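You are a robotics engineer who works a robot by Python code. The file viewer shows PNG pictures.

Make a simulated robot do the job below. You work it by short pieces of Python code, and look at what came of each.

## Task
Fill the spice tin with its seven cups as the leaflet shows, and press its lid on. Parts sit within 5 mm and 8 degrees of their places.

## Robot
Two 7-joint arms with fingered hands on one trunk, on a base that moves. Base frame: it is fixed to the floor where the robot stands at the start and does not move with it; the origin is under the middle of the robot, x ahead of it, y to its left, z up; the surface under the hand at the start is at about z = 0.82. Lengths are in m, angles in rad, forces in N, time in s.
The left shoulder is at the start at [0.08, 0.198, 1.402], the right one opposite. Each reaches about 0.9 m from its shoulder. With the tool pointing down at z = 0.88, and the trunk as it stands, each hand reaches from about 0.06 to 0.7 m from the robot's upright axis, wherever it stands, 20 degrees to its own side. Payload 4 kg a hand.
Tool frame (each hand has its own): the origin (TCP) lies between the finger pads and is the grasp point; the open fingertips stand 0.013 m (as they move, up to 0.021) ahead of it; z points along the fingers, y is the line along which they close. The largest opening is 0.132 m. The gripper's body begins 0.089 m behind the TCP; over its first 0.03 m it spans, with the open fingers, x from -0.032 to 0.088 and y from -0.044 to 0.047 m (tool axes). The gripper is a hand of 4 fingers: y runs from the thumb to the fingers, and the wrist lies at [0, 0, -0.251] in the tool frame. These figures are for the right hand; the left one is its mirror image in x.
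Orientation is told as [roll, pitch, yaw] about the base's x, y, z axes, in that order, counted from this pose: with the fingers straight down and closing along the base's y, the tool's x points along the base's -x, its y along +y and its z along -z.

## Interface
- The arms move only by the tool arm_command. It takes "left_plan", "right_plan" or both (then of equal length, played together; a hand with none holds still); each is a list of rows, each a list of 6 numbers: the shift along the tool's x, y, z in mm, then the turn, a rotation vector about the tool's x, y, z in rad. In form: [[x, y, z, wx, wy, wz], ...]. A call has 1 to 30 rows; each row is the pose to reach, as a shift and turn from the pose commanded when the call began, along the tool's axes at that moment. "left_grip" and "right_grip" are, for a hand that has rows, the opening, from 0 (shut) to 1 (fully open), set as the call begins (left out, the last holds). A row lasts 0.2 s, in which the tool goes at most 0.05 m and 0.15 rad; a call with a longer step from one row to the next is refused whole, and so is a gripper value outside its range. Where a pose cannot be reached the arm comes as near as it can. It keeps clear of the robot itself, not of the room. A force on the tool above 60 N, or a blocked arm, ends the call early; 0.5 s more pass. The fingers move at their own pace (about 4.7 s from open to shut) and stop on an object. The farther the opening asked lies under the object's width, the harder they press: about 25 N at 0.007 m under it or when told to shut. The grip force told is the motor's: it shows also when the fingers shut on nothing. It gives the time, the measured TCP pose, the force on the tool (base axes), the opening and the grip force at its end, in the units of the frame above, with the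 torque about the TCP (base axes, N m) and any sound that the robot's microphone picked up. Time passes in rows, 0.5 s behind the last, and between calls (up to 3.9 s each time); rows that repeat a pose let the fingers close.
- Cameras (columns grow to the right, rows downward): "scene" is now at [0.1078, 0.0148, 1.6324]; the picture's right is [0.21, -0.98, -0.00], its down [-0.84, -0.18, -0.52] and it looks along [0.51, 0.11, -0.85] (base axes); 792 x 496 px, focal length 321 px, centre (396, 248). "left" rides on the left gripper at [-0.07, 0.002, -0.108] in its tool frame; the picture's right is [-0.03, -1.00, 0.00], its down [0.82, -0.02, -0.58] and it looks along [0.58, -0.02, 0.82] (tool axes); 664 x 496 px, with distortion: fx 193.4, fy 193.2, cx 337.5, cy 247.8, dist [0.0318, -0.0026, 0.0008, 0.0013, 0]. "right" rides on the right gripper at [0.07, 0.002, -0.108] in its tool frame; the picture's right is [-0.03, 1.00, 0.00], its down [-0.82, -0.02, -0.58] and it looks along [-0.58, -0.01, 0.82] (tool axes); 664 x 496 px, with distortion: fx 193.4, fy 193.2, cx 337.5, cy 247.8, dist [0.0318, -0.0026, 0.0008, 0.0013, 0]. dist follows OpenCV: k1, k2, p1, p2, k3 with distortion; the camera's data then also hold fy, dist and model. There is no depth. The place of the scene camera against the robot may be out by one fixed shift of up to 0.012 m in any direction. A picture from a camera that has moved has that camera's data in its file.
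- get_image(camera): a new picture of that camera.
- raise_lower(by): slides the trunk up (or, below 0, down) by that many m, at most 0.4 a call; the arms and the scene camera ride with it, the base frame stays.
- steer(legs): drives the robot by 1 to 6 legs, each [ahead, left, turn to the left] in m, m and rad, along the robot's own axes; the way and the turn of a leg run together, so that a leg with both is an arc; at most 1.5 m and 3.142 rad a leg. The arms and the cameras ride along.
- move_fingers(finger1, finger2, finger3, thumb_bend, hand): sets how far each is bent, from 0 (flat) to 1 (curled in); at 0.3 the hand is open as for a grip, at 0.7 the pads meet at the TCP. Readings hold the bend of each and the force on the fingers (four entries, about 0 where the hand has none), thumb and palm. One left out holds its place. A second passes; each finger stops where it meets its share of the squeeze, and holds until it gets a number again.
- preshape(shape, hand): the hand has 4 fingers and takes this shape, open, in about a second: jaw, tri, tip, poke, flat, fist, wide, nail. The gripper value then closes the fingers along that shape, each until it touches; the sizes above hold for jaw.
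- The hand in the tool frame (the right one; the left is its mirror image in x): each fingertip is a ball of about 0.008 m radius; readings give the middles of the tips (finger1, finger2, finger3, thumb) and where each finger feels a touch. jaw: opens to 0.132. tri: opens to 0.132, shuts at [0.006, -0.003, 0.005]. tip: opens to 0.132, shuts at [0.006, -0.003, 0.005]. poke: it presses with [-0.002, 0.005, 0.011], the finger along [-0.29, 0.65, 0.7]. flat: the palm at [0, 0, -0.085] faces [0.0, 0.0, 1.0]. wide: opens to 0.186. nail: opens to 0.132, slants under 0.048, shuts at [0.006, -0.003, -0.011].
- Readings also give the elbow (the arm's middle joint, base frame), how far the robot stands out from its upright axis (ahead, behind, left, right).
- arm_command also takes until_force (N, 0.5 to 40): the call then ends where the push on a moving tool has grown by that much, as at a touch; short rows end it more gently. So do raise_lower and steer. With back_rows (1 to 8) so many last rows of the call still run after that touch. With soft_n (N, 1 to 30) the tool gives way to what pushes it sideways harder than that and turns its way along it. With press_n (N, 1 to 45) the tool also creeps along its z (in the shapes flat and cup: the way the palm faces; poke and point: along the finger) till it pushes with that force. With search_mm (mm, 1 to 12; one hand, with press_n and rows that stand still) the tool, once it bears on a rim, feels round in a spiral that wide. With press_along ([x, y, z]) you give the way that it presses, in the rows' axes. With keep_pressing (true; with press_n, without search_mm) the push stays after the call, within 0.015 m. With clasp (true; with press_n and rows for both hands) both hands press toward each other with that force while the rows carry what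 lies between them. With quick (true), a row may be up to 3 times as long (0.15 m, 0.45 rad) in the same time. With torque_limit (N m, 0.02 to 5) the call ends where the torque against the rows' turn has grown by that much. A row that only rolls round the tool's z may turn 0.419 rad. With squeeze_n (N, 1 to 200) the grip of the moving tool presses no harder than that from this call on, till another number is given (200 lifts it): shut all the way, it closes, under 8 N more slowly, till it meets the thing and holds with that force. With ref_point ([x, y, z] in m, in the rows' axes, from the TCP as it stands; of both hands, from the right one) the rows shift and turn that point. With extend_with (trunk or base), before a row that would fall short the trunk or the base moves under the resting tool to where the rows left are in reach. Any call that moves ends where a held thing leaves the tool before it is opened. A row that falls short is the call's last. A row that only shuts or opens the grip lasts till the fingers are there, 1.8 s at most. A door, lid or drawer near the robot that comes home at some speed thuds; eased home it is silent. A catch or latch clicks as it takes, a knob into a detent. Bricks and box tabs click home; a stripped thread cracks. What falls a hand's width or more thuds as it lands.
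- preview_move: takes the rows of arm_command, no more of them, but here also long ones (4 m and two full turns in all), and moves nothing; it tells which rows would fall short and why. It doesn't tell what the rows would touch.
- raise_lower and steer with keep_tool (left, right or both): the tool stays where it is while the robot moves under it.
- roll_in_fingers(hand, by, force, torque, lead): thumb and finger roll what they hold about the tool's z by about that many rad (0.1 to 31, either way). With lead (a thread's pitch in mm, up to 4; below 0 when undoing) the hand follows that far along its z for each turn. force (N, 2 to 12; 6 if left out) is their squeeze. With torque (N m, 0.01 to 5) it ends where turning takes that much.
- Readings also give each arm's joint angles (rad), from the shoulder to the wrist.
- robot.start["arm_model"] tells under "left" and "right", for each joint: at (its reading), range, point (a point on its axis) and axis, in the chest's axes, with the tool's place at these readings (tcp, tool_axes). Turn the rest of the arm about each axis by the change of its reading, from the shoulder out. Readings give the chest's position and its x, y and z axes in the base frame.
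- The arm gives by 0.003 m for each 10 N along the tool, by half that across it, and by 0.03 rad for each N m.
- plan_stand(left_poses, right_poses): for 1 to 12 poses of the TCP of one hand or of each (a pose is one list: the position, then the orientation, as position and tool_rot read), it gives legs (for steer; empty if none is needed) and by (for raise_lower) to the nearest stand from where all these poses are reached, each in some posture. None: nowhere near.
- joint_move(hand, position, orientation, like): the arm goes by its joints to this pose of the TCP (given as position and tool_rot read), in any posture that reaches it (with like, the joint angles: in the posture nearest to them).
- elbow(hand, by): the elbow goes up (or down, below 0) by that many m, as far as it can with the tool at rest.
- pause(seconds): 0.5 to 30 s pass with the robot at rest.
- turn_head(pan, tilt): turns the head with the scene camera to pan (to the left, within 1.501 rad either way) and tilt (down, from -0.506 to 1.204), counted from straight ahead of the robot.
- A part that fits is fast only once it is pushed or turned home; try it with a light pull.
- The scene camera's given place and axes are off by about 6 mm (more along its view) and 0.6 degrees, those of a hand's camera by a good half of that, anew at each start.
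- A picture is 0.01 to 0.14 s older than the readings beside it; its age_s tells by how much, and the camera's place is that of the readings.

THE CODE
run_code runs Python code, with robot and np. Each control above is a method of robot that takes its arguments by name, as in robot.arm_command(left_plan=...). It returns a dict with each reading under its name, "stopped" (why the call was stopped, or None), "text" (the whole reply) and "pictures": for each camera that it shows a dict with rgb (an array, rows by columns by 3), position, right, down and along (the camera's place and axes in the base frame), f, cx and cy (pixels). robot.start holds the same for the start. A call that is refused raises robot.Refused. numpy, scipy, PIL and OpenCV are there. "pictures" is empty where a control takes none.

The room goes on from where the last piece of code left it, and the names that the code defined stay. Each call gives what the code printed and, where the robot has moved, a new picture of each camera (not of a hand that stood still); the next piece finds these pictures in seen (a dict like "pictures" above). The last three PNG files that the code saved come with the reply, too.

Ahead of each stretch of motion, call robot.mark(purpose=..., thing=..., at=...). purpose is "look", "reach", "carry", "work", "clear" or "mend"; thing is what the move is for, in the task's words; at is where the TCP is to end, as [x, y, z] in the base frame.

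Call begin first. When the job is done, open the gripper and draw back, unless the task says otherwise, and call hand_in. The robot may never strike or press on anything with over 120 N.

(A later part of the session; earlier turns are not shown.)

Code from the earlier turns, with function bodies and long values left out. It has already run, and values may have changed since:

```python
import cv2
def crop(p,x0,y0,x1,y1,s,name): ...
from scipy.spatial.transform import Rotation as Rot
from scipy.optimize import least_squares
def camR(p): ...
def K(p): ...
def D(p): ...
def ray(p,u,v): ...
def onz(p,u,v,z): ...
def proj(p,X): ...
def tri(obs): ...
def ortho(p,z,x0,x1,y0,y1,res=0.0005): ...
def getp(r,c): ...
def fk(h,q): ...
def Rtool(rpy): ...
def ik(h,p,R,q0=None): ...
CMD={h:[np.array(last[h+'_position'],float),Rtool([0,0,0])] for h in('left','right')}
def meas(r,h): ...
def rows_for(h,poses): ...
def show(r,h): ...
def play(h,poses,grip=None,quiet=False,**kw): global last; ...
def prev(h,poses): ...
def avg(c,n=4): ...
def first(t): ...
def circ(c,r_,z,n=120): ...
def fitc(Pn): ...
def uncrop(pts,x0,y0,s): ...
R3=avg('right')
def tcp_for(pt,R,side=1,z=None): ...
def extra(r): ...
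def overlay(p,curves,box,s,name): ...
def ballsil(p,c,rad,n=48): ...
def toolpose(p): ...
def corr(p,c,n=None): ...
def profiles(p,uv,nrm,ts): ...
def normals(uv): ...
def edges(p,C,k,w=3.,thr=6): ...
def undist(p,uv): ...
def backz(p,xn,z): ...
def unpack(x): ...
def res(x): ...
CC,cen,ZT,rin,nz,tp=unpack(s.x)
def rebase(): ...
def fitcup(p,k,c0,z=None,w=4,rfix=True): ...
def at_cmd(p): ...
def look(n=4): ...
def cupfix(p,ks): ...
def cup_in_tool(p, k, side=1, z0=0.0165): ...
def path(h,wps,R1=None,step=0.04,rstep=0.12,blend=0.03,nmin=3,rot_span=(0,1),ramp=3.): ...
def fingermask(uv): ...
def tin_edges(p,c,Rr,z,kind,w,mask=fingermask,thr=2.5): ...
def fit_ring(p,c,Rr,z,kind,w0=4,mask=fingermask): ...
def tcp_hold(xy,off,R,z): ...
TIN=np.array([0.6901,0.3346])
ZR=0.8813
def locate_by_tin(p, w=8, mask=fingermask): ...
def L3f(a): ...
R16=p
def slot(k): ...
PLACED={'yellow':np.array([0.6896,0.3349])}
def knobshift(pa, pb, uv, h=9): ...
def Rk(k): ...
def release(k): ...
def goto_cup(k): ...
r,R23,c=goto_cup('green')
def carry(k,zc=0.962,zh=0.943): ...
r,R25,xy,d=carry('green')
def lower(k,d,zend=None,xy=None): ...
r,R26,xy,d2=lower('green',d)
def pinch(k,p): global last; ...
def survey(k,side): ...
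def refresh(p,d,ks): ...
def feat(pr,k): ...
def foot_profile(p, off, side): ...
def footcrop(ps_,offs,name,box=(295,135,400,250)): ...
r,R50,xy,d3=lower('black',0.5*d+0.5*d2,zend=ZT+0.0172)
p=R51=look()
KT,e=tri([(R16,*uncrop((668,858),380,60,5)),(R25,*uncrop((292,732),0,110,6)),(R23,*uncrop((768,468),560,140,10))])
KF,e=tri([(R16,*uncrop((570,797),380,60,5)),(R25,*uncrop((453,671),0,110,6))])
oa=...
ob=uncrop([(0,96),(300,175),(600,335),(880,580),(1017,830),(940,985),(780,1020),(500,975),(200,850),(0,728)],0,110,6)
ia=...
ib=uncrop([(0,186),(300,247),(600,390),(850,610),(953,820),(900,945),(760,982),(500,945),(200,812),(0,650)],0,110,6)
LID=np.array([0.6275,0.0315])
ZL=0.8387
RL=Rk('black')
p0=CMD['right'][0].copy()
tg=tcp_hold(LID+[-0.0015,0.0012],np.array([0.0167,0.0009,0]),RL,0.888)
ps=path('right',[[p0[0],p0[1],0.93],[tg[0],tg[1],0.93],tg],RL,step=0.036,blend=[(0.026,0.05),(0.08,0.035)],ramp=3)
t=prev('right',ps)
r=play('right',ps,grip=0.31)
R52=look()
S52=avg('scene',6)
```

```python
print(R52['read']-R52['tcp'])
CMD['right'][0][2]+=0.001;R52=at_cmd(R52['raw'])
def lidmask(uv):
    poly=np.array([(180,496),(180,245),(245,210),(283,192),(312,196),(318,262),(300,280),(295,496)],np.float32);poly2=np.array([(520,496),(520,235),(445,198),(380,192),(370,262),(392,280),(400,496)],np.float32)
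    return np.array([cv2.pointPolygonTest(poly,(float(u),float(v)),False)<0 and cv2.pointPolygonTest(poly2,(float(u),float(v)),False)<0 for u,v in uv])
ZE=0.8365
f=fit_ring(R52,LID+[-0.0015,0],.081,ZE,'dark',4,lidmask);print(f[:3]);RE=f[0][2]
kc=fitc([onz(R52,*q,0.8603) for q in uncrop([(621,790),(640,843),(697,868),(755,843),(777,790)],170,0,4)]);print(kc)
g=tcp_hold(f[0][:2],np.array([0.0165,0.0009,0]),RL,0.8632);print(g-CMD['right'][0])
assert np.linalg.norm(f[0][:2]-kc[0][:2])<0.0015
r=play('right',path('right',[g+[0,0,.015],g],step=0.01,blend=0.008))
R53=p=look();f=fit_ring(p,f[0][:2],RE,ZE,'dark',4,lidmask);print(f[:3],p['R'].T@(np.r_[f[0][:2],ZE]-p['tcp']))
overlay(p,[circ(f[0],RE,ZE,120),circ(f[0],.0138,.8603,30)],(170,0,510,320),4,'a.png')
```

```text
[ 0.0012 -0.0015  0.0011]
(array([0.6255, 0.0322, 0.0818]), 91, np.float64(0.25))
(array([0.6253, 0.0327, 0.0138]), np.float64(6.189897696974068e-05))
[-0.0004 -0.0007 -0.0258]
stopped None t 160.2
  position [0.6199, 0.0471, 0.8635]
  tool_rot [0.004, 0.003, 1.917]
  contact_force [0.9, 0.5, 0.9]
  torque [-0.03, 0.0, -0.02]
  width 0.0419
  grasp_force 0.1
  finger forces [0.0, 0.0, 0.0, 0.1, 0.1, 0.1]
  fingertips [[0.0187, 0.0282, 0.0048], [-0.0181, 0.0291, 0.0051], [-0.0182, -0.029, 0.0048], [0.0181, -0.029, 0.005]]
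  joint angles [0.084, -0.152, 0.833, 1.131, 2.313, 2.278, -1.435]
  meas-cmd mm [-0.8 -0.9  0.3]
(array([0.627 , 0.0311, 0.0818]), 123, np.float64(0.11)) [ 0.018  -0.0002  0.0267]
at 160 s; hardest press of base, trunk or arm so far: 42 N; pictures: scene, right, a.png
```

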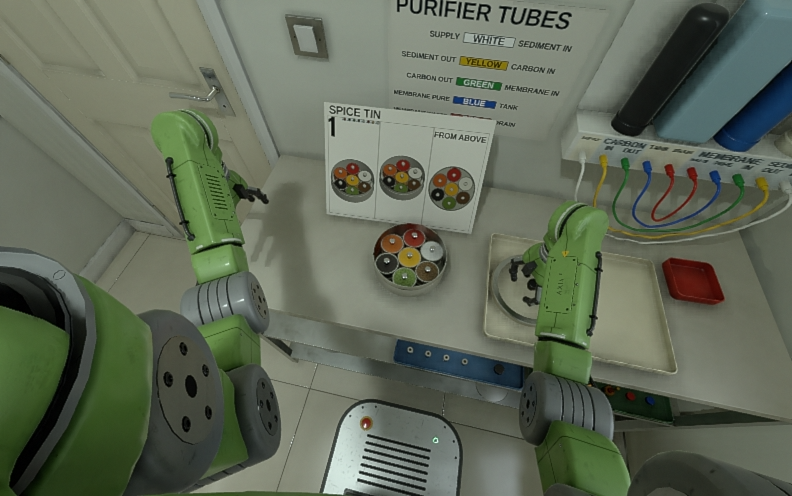

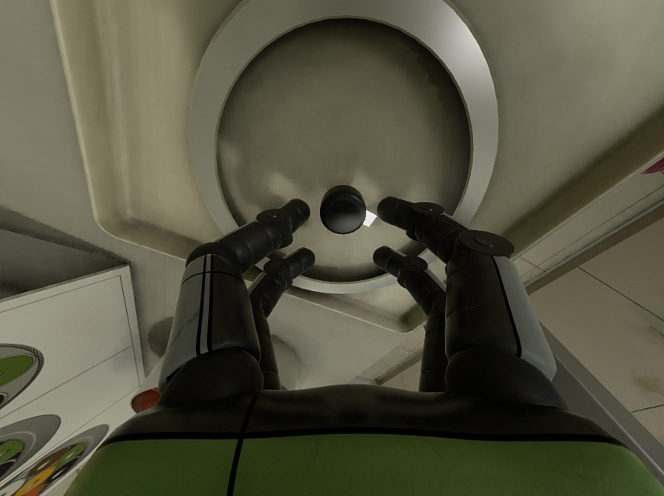

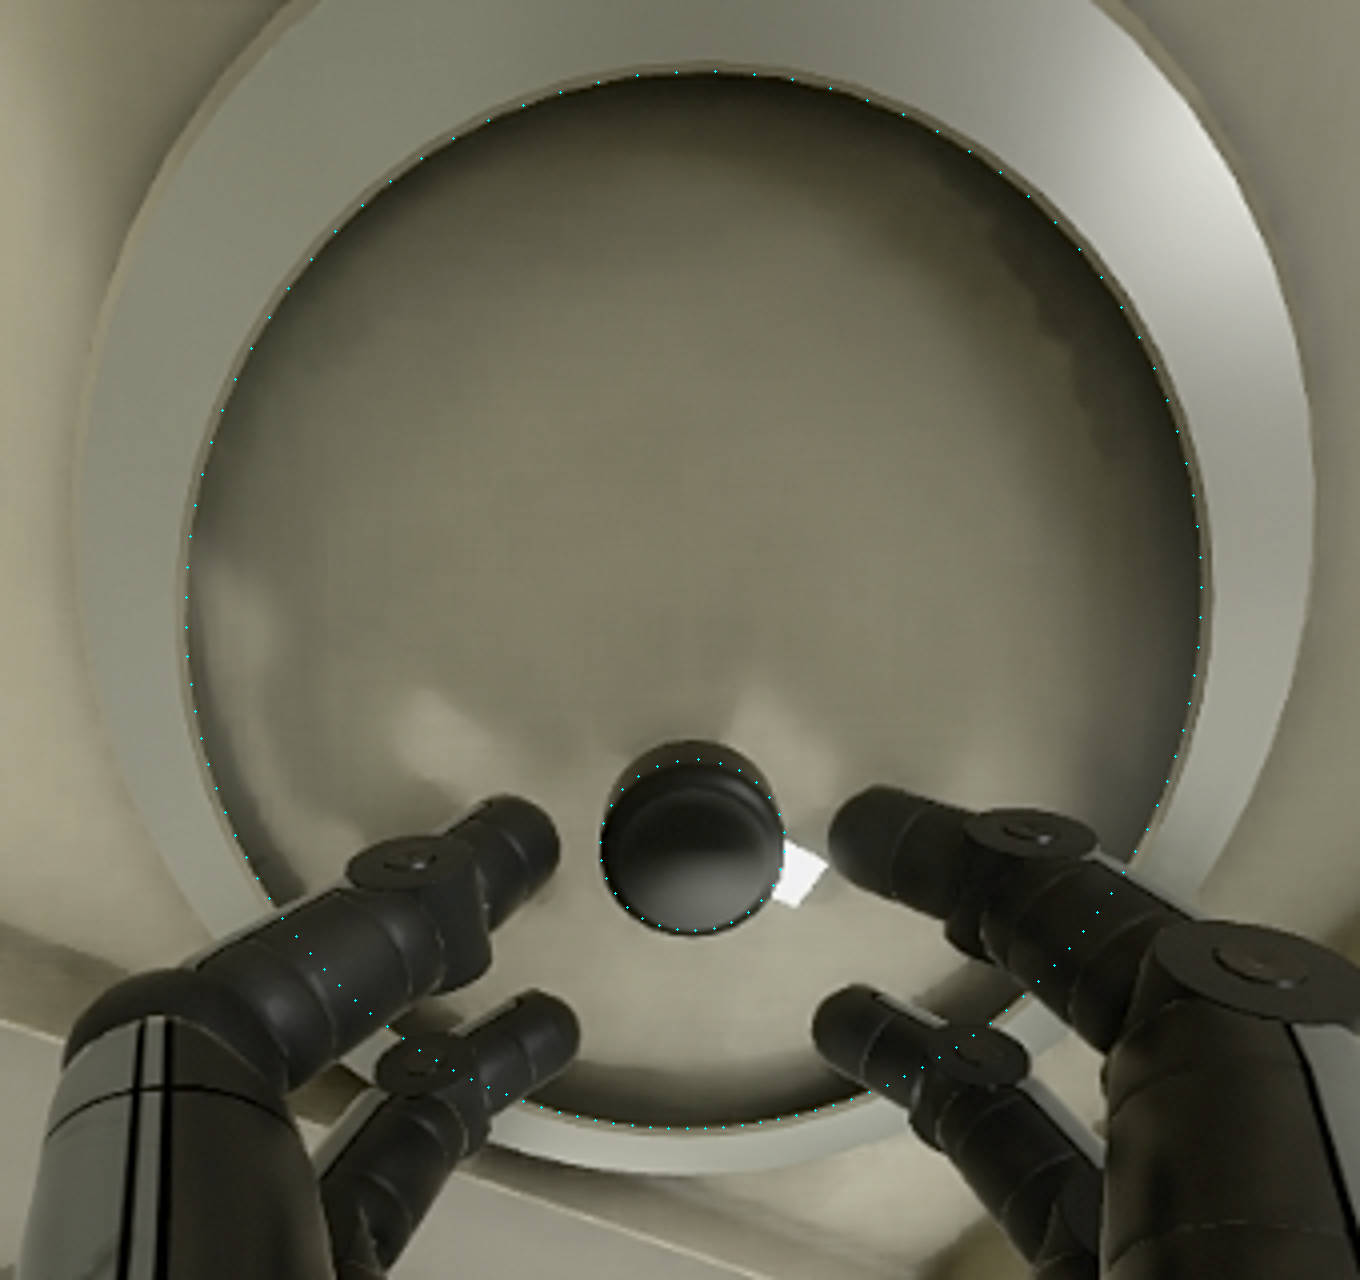

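```python
g=CMD['right'][0]+RL@[0.0008,0,0.0003]
r=play('right',[(g,RL)]*8,grip=0,squeeze_n=15);print(r.get('right_touch'))
def lid_in_tool(p,x0=(0.017,0,0.0265,0,0),w=4):
    R=p['R'];x=np.array(x0,float);a=np.linspace(0,2*np.pi,180,endpoint=False);o=R.T@(p['position']-p['tcp'])
    def ring(x): return x[:3]+Rot.from_rotvec([x[3],x[4],0]).apply(RE*np.c_[np.cos(a),np.sin(a),0*a])
    for it in range(4):
        e,ok=edges(p,p['tcp']+ring(x)@R.T,'any',w if it==0 else 1.2,2.5);ok&=lidmask(e);d=undist(p,e[ok])@camR(p).T@R
        def f(x):
            n=Rot.from_rotvec([x[3],x[4],0]).apply([0,0,1]);return np.linalg.norm(o+d*(((x[:3]-o)@n)/(d@n))[:,None]-x[:3],axis=1)-RE
        s=least_squares(f,x,loss='cauchy',f_scale=.0002,x_scale=[.001,.001,.001,.01,.01]);x=s.x
    good=np.abs(s.fun)<.0005
    return x,int(good.sum()),round(s.fun[good].std()*1000,2),p['tcp']+ring(x)@R.T
print('before',lid_in_tool(R53)[:3])
R54=p=look();lf=lid_in_tool(p);print(lf[:3])
overlay(p,[lf[3]],(170,0,510,320),4,'a.png')
```

```text
stopped None t 163.8
  position [0.6196, 0.0464, 0.8622]
  tool_rot [0.002, 0.003, 1.917]
  contact_force [0.3, -0.8, -0.1]
  torque [0.0, -0.03, -0.02]
  width 0.0149
  grasp_force 15.3
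  finger forces [12.7, 0.1, 0.0, 0.0, 12.6, 0.0]
  fingertips [[0.0185, 0.0185, 0.0053], [-0.0178, 0.0048, 0.0044], [-0.0178, -0.0044, 0.0035], [0.0183, -0.0187, 0.0054]]
  joint angles [0.087, -0.148, 0.829, 1.129, 2.316, 2.272, -1.435]
  meas-cmd mm [-1.4 -0.8 -0.7]
[[0.0189, 0.0131, 0.0052], None, None, [0.0187, -0.0137, 0.005]]
before (array([0.0172, 0.0008, 0.0253, 0.0066, 0.0254]), 115, np.float64(0.16))
(array([ 0.0161,  0.0008,  0.0244, -0.0051,  0.029 ]), 107, np.float64(0.13))
at 164 s; hardest press of base, trunk or arm so far: 42 N; pictures: scene, right, a.png
```

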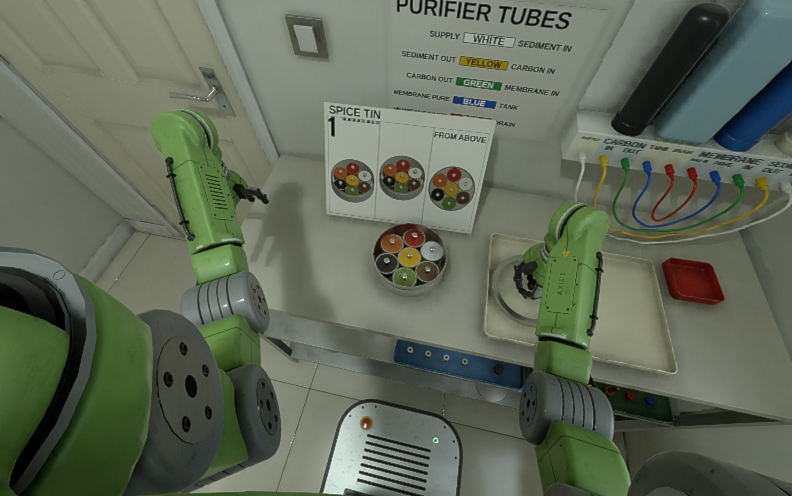

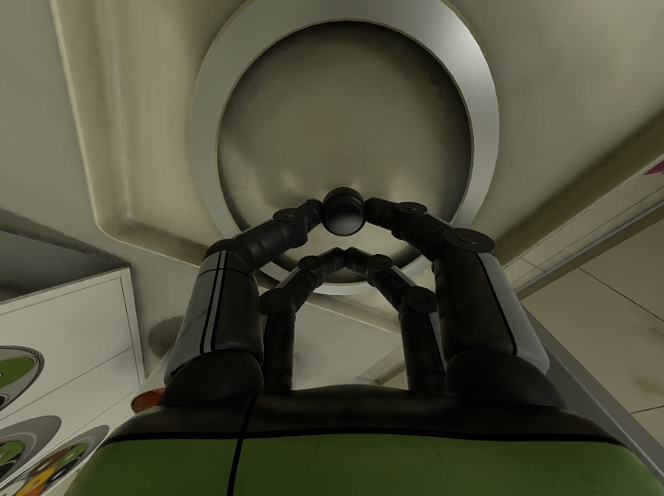

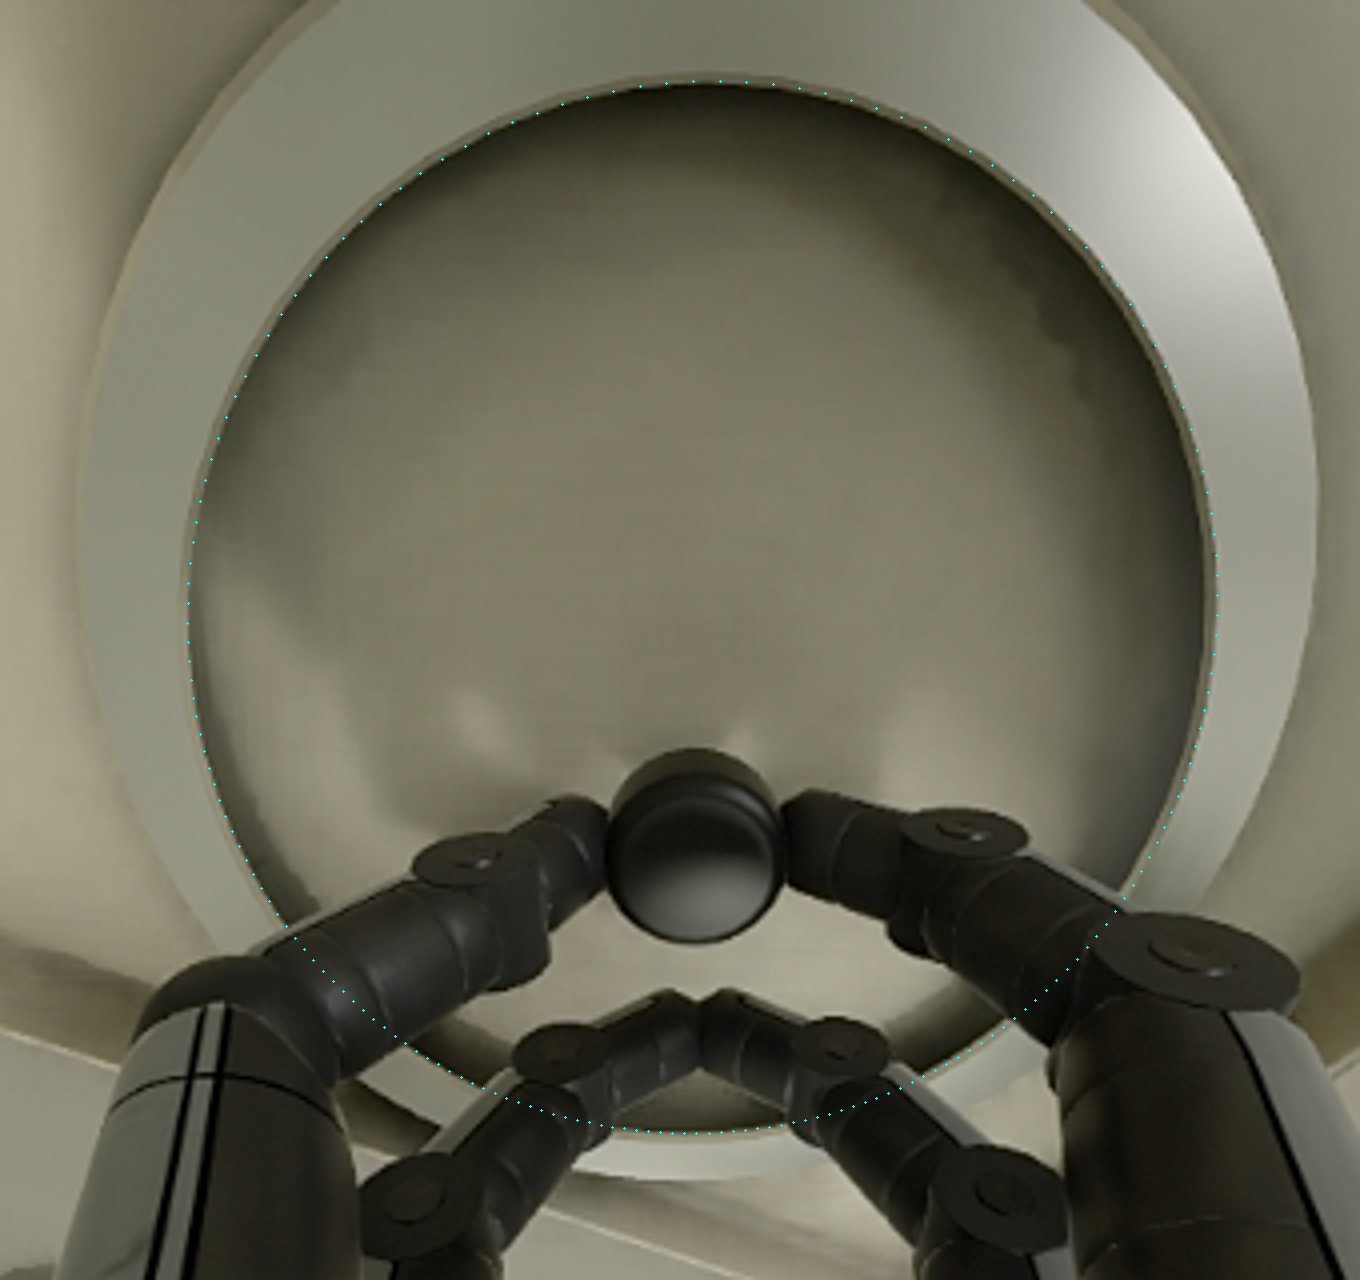

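```python
p=R54;f=fit_ring(p,f[0][:2],RE,ZE,'dark',3,lidmask);LOFF=p['R'].T@(np.r_[f[0][:2],ZE]-p['tcp']);print(f[:3],LOFF)
p0=CMD['right'][0].copy();tg=tcp_hold(TIN+[-0.001,0.001],LOFF,RL,0.929)
ps=path('right',[[p0[0],p0[1],0.948],[tg[0],tg[1],0.948],tg],RL,step=0.025,blend=[(0.05,0.06),(0.05,0.018)],ramp=6)
t=prev('right',ps);assert t.startswith('every'),t
robot.mark(purpose='carry',thing='lid',at=L3f([tg[0],tg[1],0.91]))
r=play('right',ps);extra(r);print(r.get('right_touch'))
R55=p=look(6);S55=avg('scene');L55=avg('left');print(p['read']-p['tcp'],lid_in_tool(p)[:3])
X=p['tcp']+p['R']@LOFF
cur=[circ(X,RE,X[2],120)]
for j,c in PLACED.items():
    try:
        f=fitcup(p,j,c+[-0.001,0.001],ZT,w=3,rfix=False);print(j,((f[0][:2]-c)*1000).round(1),round(f[0][2],4),f[1:]);cur.append(circ(f[0],f[0][2],ZT,40))
    except Exception as e: print(j,'not seen')
overlay(p,cur,(170,0,510,320),4,'a.png')
overlay(S55,[],(355,205,465,305),8,'b.png')
overlay(L55,[],(290,310,410,390),8,'c.png')
```

```text
(array([0.6267, 0.0314, 0.0821]), 111, np.float64(0.12)) [0.0168 0.0001 0.0264]
stopped None t 168.6
  position [0.6862, 0.3529, 0.93]
  tool_rot [0.004, 0.003, 1.917]
  contact_force [0.4, 0.3, -1.8]
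  torque [0.0, 0.0, 0.0]
  width 0.0149
  grasp_force 14.9
  finger forces [12.5, 0.1, 0.1, 0.0, 12.6, 0.1]
  fingertips [[0.0176, 0.018, 0.0038], [-0.0179, 0.006, 0.004], [-0.0178, -0.0044, 0.0035], [0.0183, -0.0187, 0.0054]]
  joint angles [-0.578, 0.279, 0.651, 0.967, 2.203, 2.435, -0.881]
  meas-cmd mm [2.7 1.4 1. ]
['clock: 168.6', "right joints allow a turn about the tool's z of: [4.014, -2.269]", 'trunk travel left (down, up): [-0.761, 0.079]', 'robot x, y, heading: [0.1749, 0.3667, -0.177]', 'stands out: [0.571, 0.275, 0.547, 0.29]', 'chest position: [0.1776, 0.3658, 1.3524]', 'chest axes: [[0.9842, -0.1769, -0.0025], [0.1769, 0.9842, -0.0015], [0.0027, 0.001, 1.0]]', 'head pan, tilt: [0.208, 1.023]', 'hardest press of base, trunk or arm so far: 42 N', 'stops so far: 1']
[[0.0193, 0.0124, 0.005], None, None, [0.0181, -0.0143, 0.0053]]
[0.0013 0.0015 0.0012] (array([0.0165, 0.001 , 0.0244, 0.0304, 0.0392]), 103, np.float64(0.17))
yellow [-1.4  0.5] 0.0272 (66, np.float64(0.08))
red [-1.5  0.5] 0.0273 (51, np.float64(0.1))
green [-1.3  0.5] 0.0271 (21, np.float64(0.13))
orange [-1.2  0.5] 0.0271 (41, np.float64(0.09))
brown [-1.6  0.5] 0.027 (48, np.float64(0.1))
white [-0.  1.] 0.028 (35, np.float64(0.23))
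black [-1.5  0.6] 0.0273 (40, np.float64(0.13))
at 169 s; hardest press of base, trunk or arm so far: 42 N; pictures: scene, right, a.png, b.png, c.png
```

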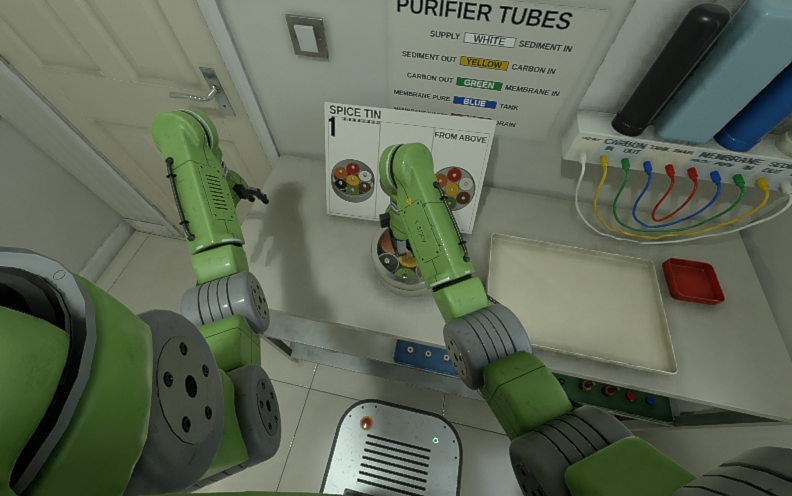

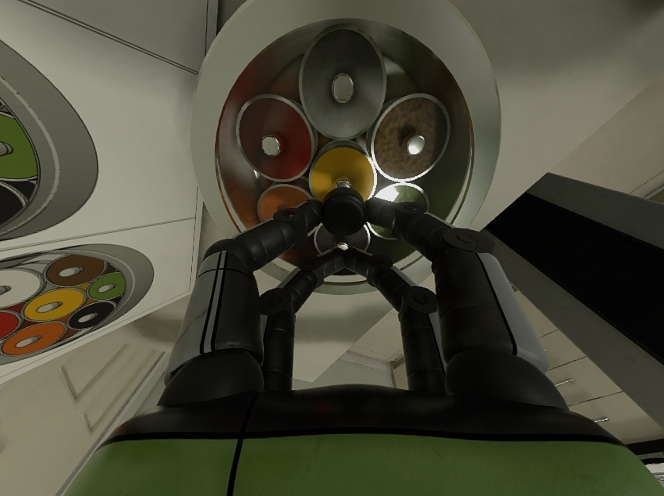

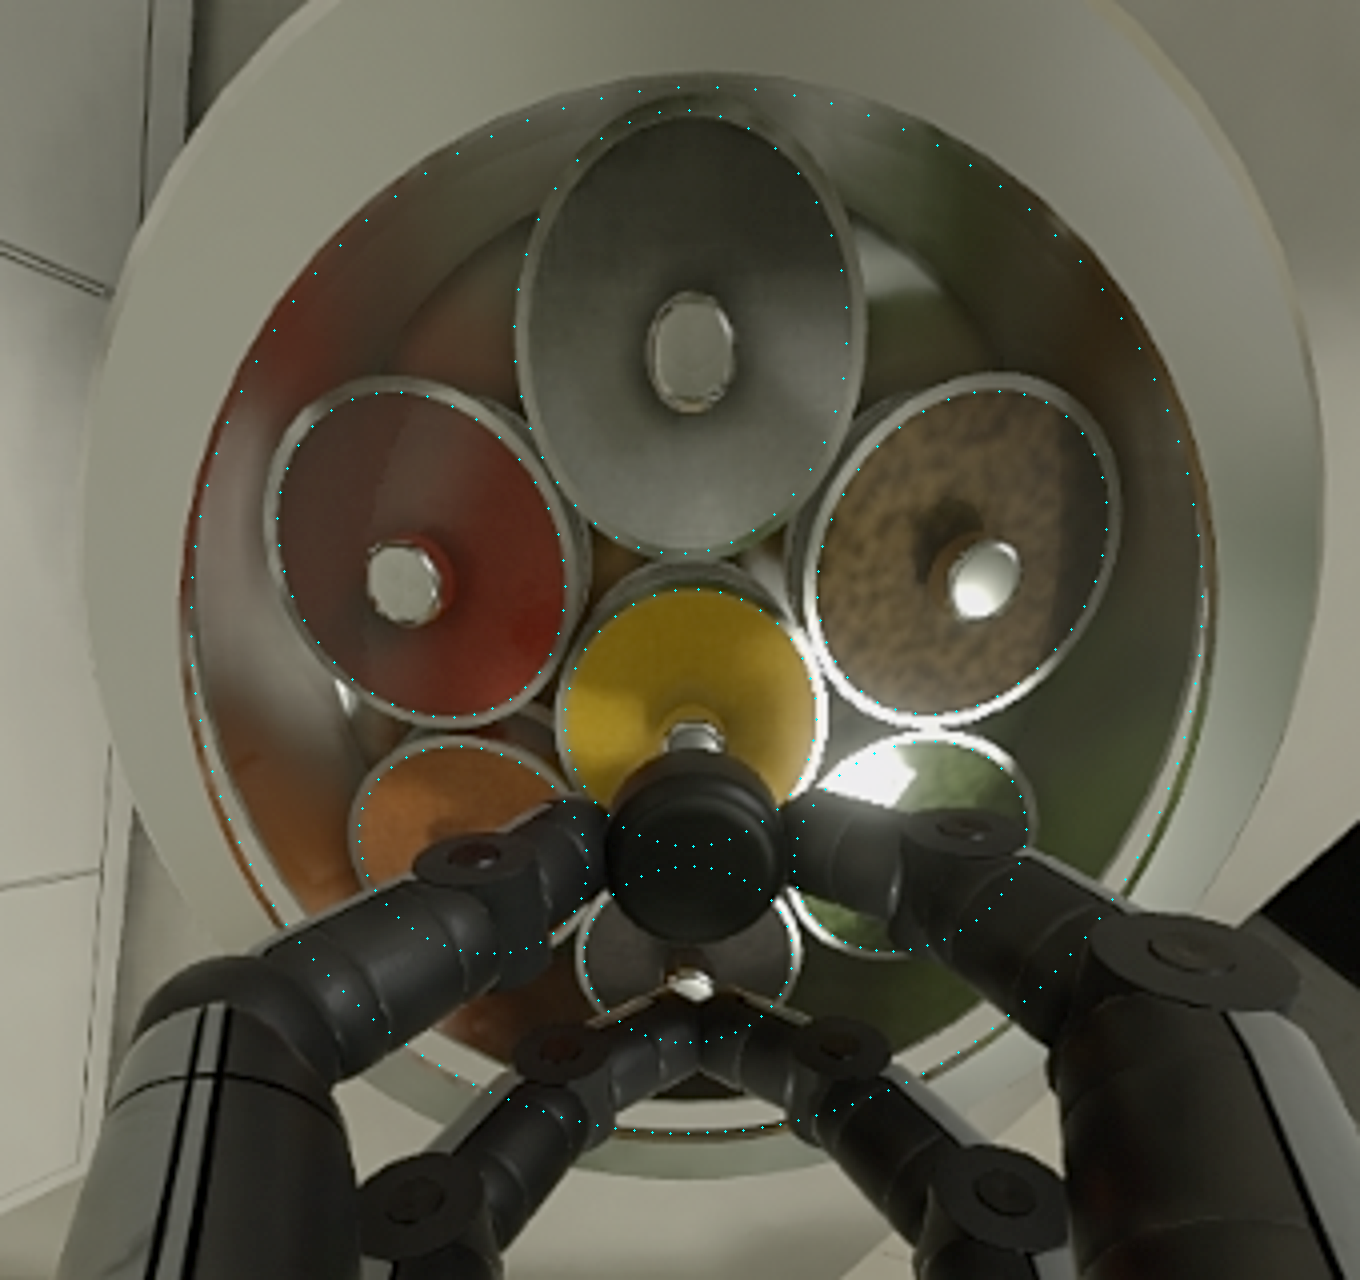

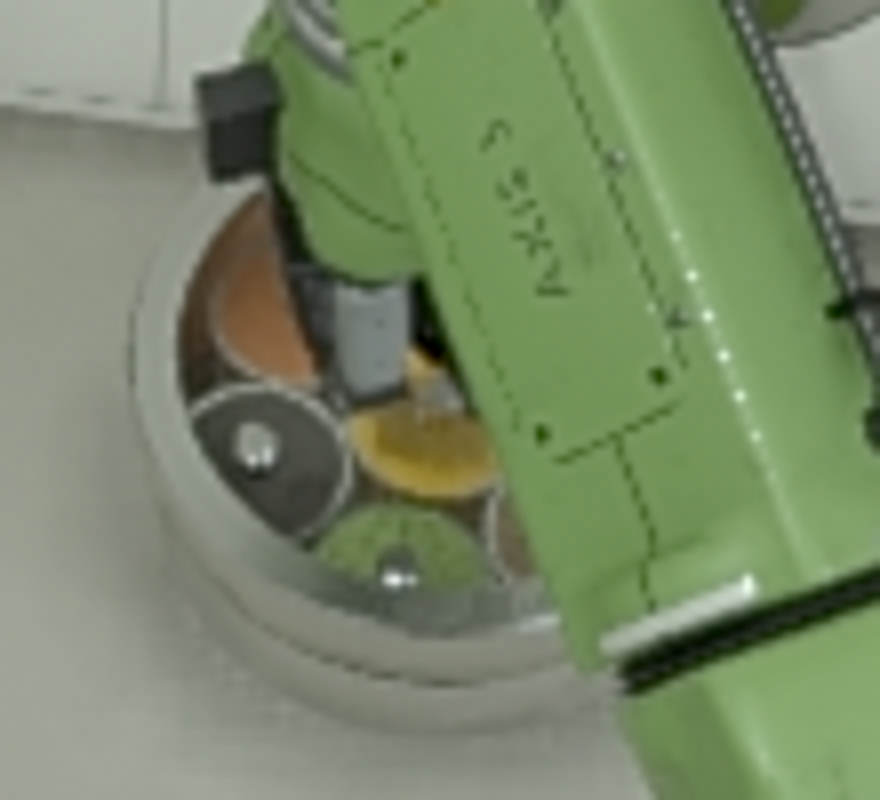

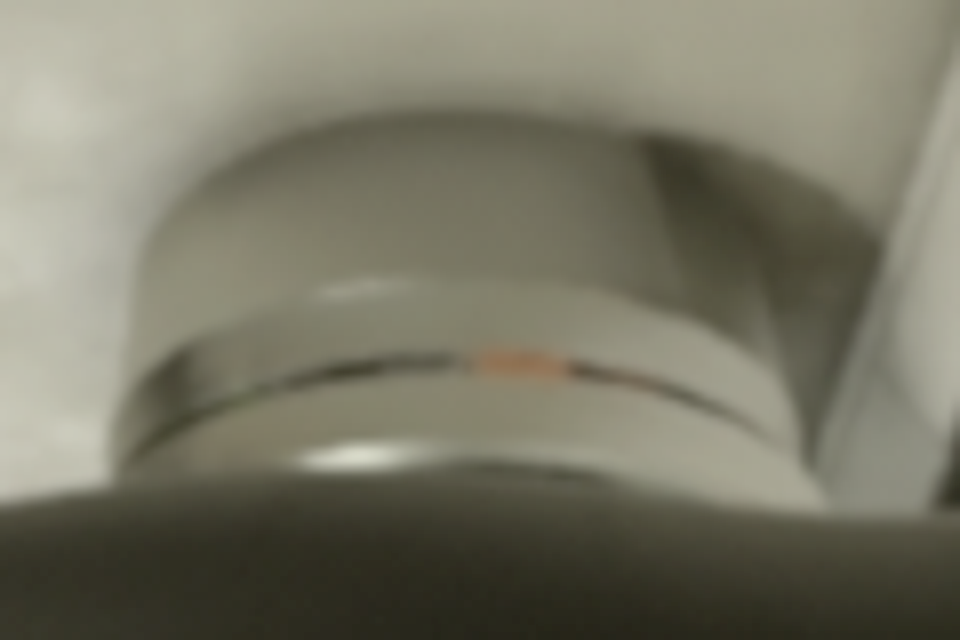

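```python
def tin_by_cups(p,d0=(-0.001,0.001,0)):
    x=np.array(d0,float);ks=['yellow','red','brown','orange','green']
    for it in range(3):
        ob=[]
        for j in ks:
            e,ok=edges(p,circ(PLACED[j]+x[:2],.0273,ZT+x[2],91)[:-1],j,5 if it==0 else 1.5)
            if ok.sum()>5: ob.append((j,undist(p,e[ok])))
        s=least_squares(lambda x:np.concatenate([np.linalg.norm(backz(p,xn,ZT+x[2])[0][:,:2]-PLACED[j]-x[:2],axis=1)-.0273 for j,xn in ob]),x,loss='cauchy',f_scale=.0002);x=s.x
    good=np.abs(s.fun)<.0005
    return x,int(good.sum()),round(s.fun[good].std()*1000,2)
print(tin_by_cups(R55))
RL2=RL@Rot.from_rotvec([0.011,0,0]).as_matrix()
p0=CMD['right'][0].copy()
r=play('right',[(p0-[0,0,q],RL2) for q in np.arange(0.003,0.0245,0.003)],until_force=4);extra(r);print(r.get('right_touch'))
if r['stopped']: CMD['right'][0][2]=r['right_position'][2]-0.001
R56=p=look(6);t=tin_by_cups(p);print(t,'tcp z by cups',p['tcp'][2]-t[0][2])
X=p['tcp']+p['R']@LOFF
overlay(p,[circ(X,RE,X[2],120)]+[circ(c+t[0][:2],.0273,ZT+t[0][2],30) for c in PLACED.values()],(170,0,510,320),4,'a.png')
overlay(avg('scene'),[],(355,205,465,305),8,'b.png')
L56=avg('left');overlay(L56,[],(290,310,410,390),8,'c.png')
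```

```text
(array([-0.0015,  0.0007, -0.0003]), 211, np.float64(0.17))
stopped stopped in row 8 (right hand): the force on the tool changed by as much as was asked; the commanded pose now lies on the row's line, as far along as the tool got t 170.8
  position [0.6848, 0.3503, 0.9081]
  tool_rot [-0.006, 0.007, 1.917]
  contact_force [-0.8, 1.1, -0.8]
  torque [0.01, -0.02, -0.02]
  width 0.0149
  grasp_force 15.3
  finger forces [13.8, 0.1, 0.0, 0.0, 13.0, 0.0]
  fingertips [[0.0183, 0.0187, 0.0049], [-0.0179, 0.006, 0.004], [-0.0178, -0.0044, 0.0035], [0.0171, -0.0188, 0.005]]
  joint angles [-0.579, 0.281, 0.592, 0.988, 2.258, 2.351, -0.822]
  meas-cmd mm [ 1.3 -1.2  3.1]
['clock: 170.8', "right joints allow a turn about the tool's z of: [3.84, -2.269]", 'trunk travel left (down, up): [-0.761, 0.079]', 'robot x, y, heading: [0.1748, 0.3667, -0.177]', 'stands out: [0.571, 0.275, 0.547, 0.29]', 'chest position: [0.1774, 0.366, 1.3524]', 'chest axes: [[0.9842, -0.1769, -0.0023], [0.1769, 0.9842, -0.0016], [0.0025, 0.0011, 1.0]]', 'head pan, tilt: [0.208, 1.023]', 'hardest press of base, trunk or arm so far: 42 N', 'stops so far: 1', "stopped in row 8 (right hand): the force on the tool changed by as much as was asked; the commanded pose now lies on the row's line, as far along as the tool got"]
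[[0.0192, 0.0143, 0.005], None, None, [0.0173, -0.0132, 0.0054]]
(array([-0.0015,  0.0011, -0.0014]), 221, np.float64(0.17)) tcp z by cups 0.9085278288749961
at 171 s; hardest press of base, trunk or arm so far: 42 N; pictures: scene, right, a.png, b.png, c.png
```

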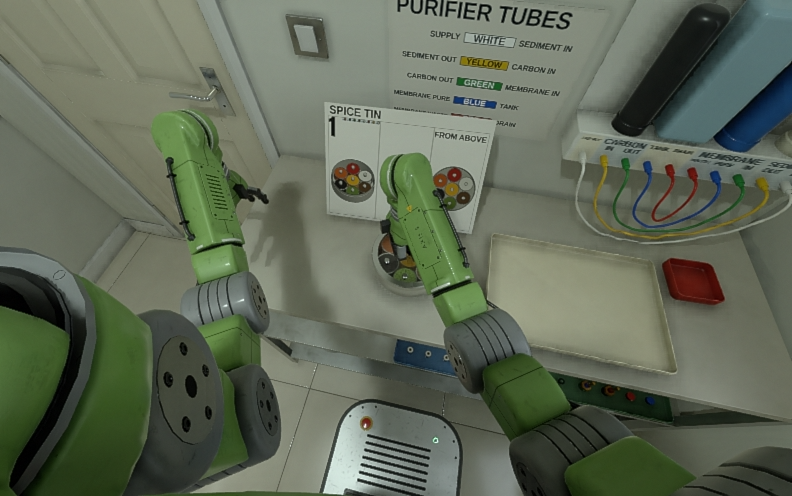

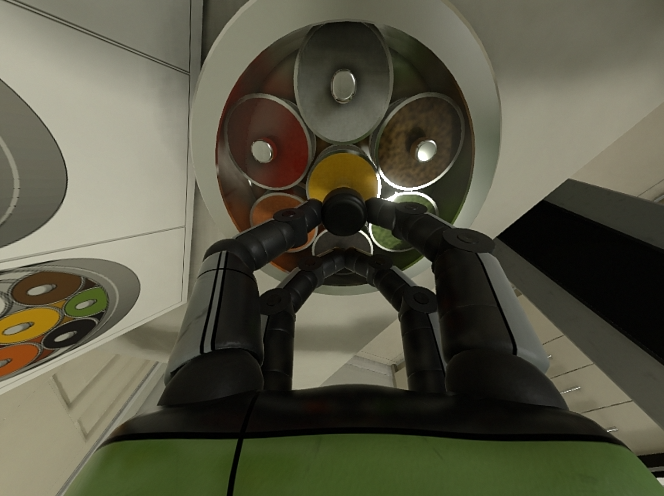

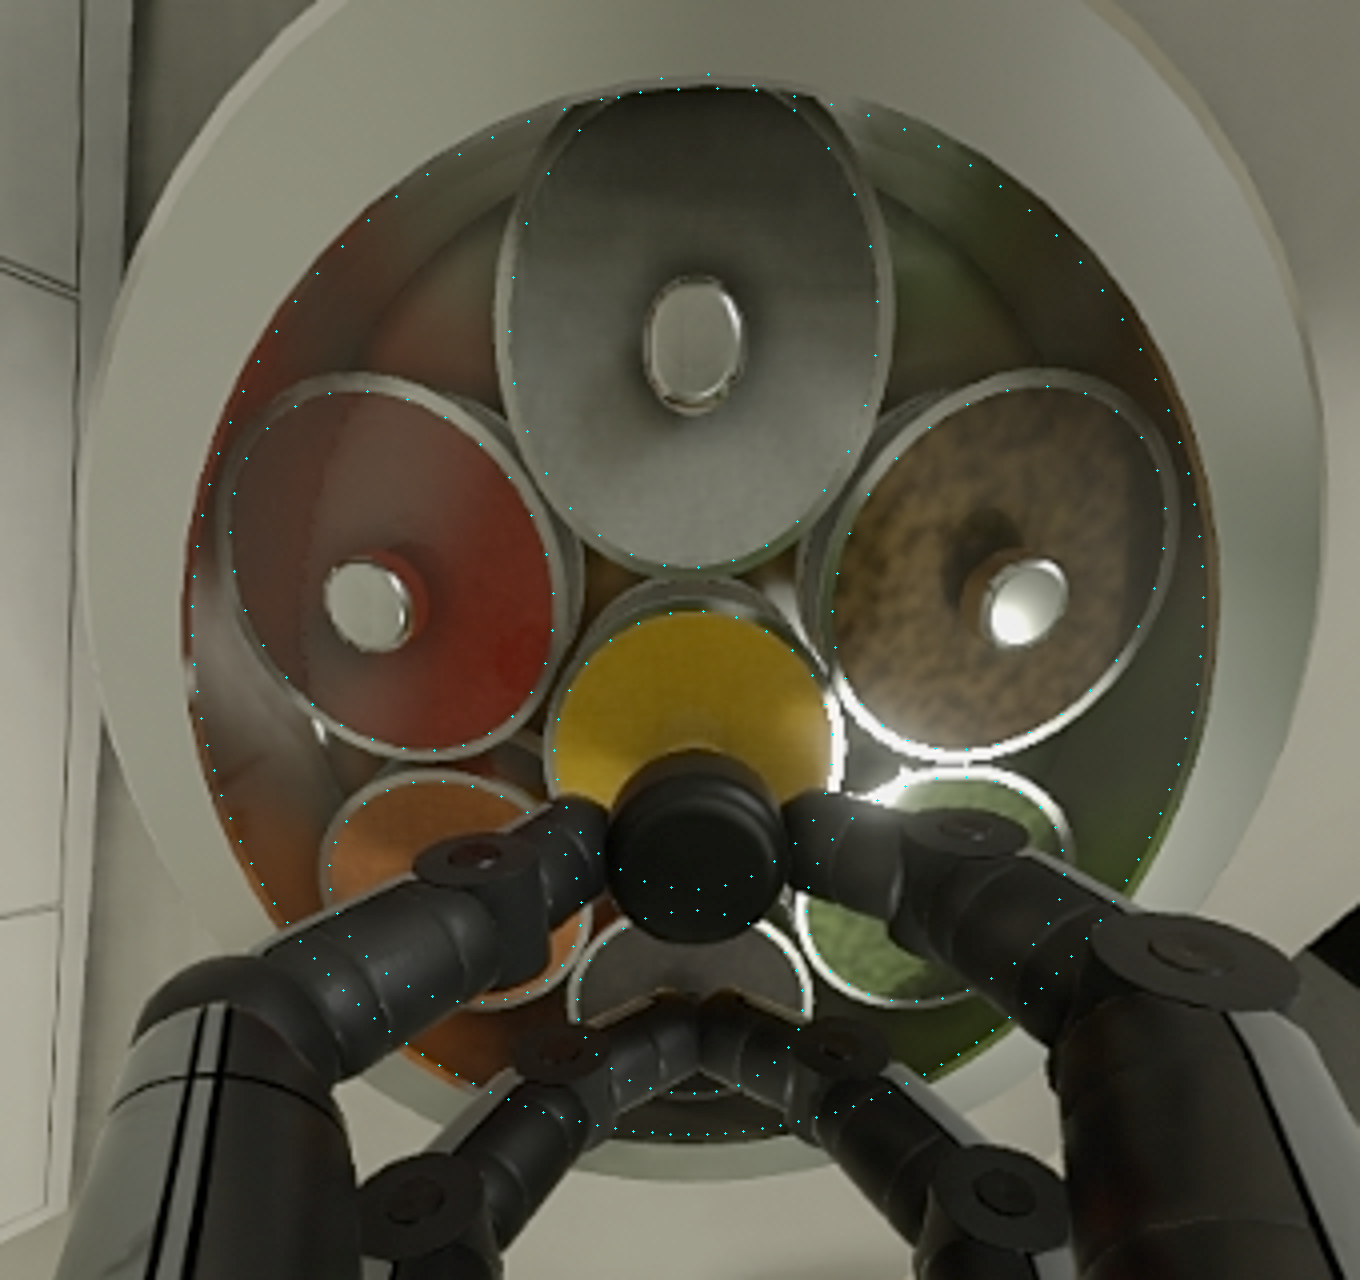

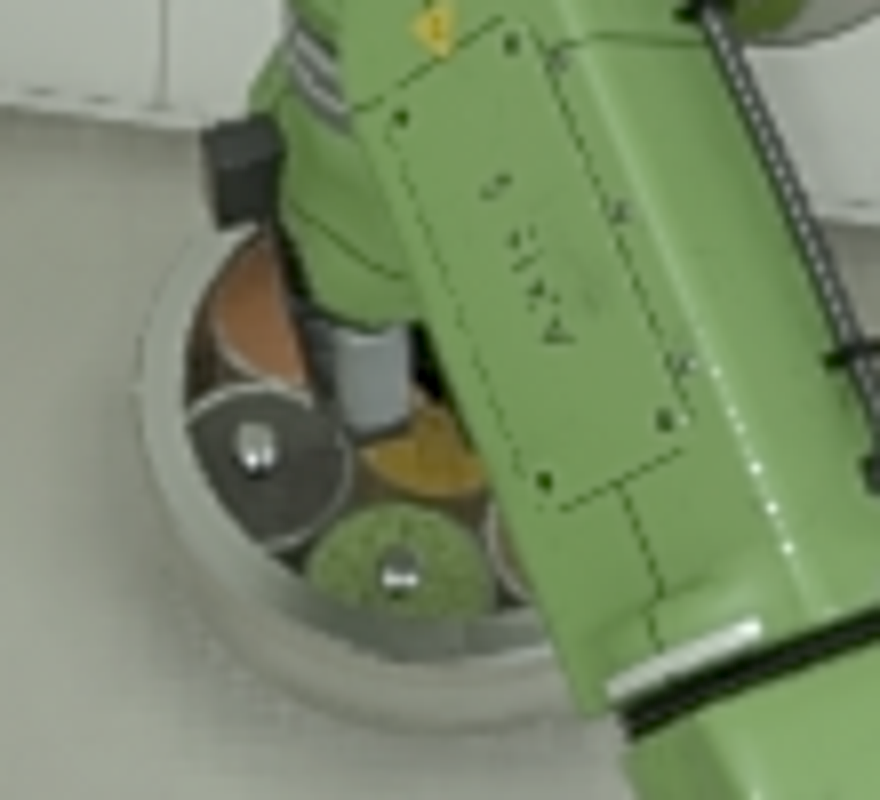

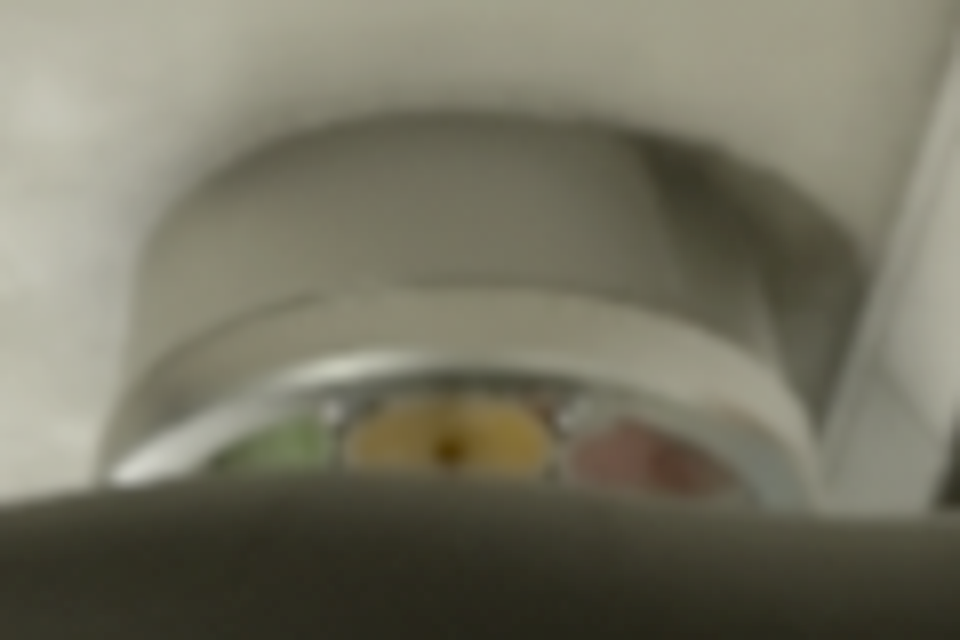

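```python
CMD['right'][0][2]=0.9083
robot.mark(purpose='work',thing='lid',at=L3f(CMD['right'][0]-[0,0,0.003]))
r=play('right',[(CMD['right'][0].copy(),RL2)]*8,press_n=22,squeeze_n=25);extra(r);print(r.get('right_touch'),r.get('right_mean force'))
CMD['right'][0][2]=r['right_position'][2]
R57=p=look(6);t=tin_by_cups(p);print(t,'tcp z by cups',p['tcp'][2]-t[0][2])
print(lid_in_tool(R56)[:3],lid_in_tool(p,w=7)[:3])
X=p['tcp']+p['R']@LOFF
overlay(p,[circ(X,RE,X[2],120)]+[circ(c+t[0][:2],.0273,ZT+t[0][2],30) for c in PLACED.values()],(170,0,510,320),4,'a.png')
L57=avg('left');overlay(L57,[],(290,310,410,390),8,'c.png')
```

```text
stopped None t 172.6
  position [0.6853, 0.3528, 0.9057]
  tool_rot [-0.023, 0.012, 1.91]
  contact_force [-5.4, -1.2, 21.1]
  torque [-0.35, -0.04, -0.09]
  width 0.016
  grasp_force 24.8
  finger forces [30.2, 0.0, 0.0, 0.0, 25.3, 0.0]
  fingertips [[0.0179, 0.0192, 0.0032], [-0.0182, 0.0056, 0.0039], [-0.018, -0.0034, 0.004], [0.0179, -0.0172, 0.0039]]
  joint angles [-0.581, 0.286, 0.567, 0.998, 2.279, 2.313, -0.789]
  meas-cmd mm [ 1.8  1.3 -2.6]
['clock: 172.6', "right joints allow a turn about the tool's z of: [3.84, -2.269]", 'trunk travel left (down, up): [-0.761, 0.079]', 'robot x, y, heading: [0.1748, 0.3667, -0.177]', 'stands out: [0.57, 0.275, 0.546, 0.29]', 'chest position: [0.1741, 0.366, 1.3517]', 'chest axes: [[0.9842, -0.1769, 0.0005], [0.1769, 0.9842, -0.0009], [-0.0003, 0.001, 1.0]]', 'head pan, tilt: [0.208, 1.023]', 'heard: snap', 'hardest press of base, trunk or arm so far: 42 N', 'stops so far: 1']
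[[0.0192, 0.0148, 0.0041], None, None, [0.0173, -0.0128, 0.0045]] [-3.3, -0.59, 16.11]
(array([-0.002 ,  0.0004,  0.0008]), 223, np.float64(0.16)) tcp z by cups 0.9049321744380203
(array([ 0.0167,  0.0005,  0.0227, -0.0036, -0.002 ]), 107, np.float64(0.09)) (array([ 0.0174,  0.0012,  0.0217, -0.0154, -0.0347]), 87, np.float64(0.13))
at 173 s; hardest press of base, trunk or arm so far: 42 N; pictures: scene, right, a.png, c.png
```

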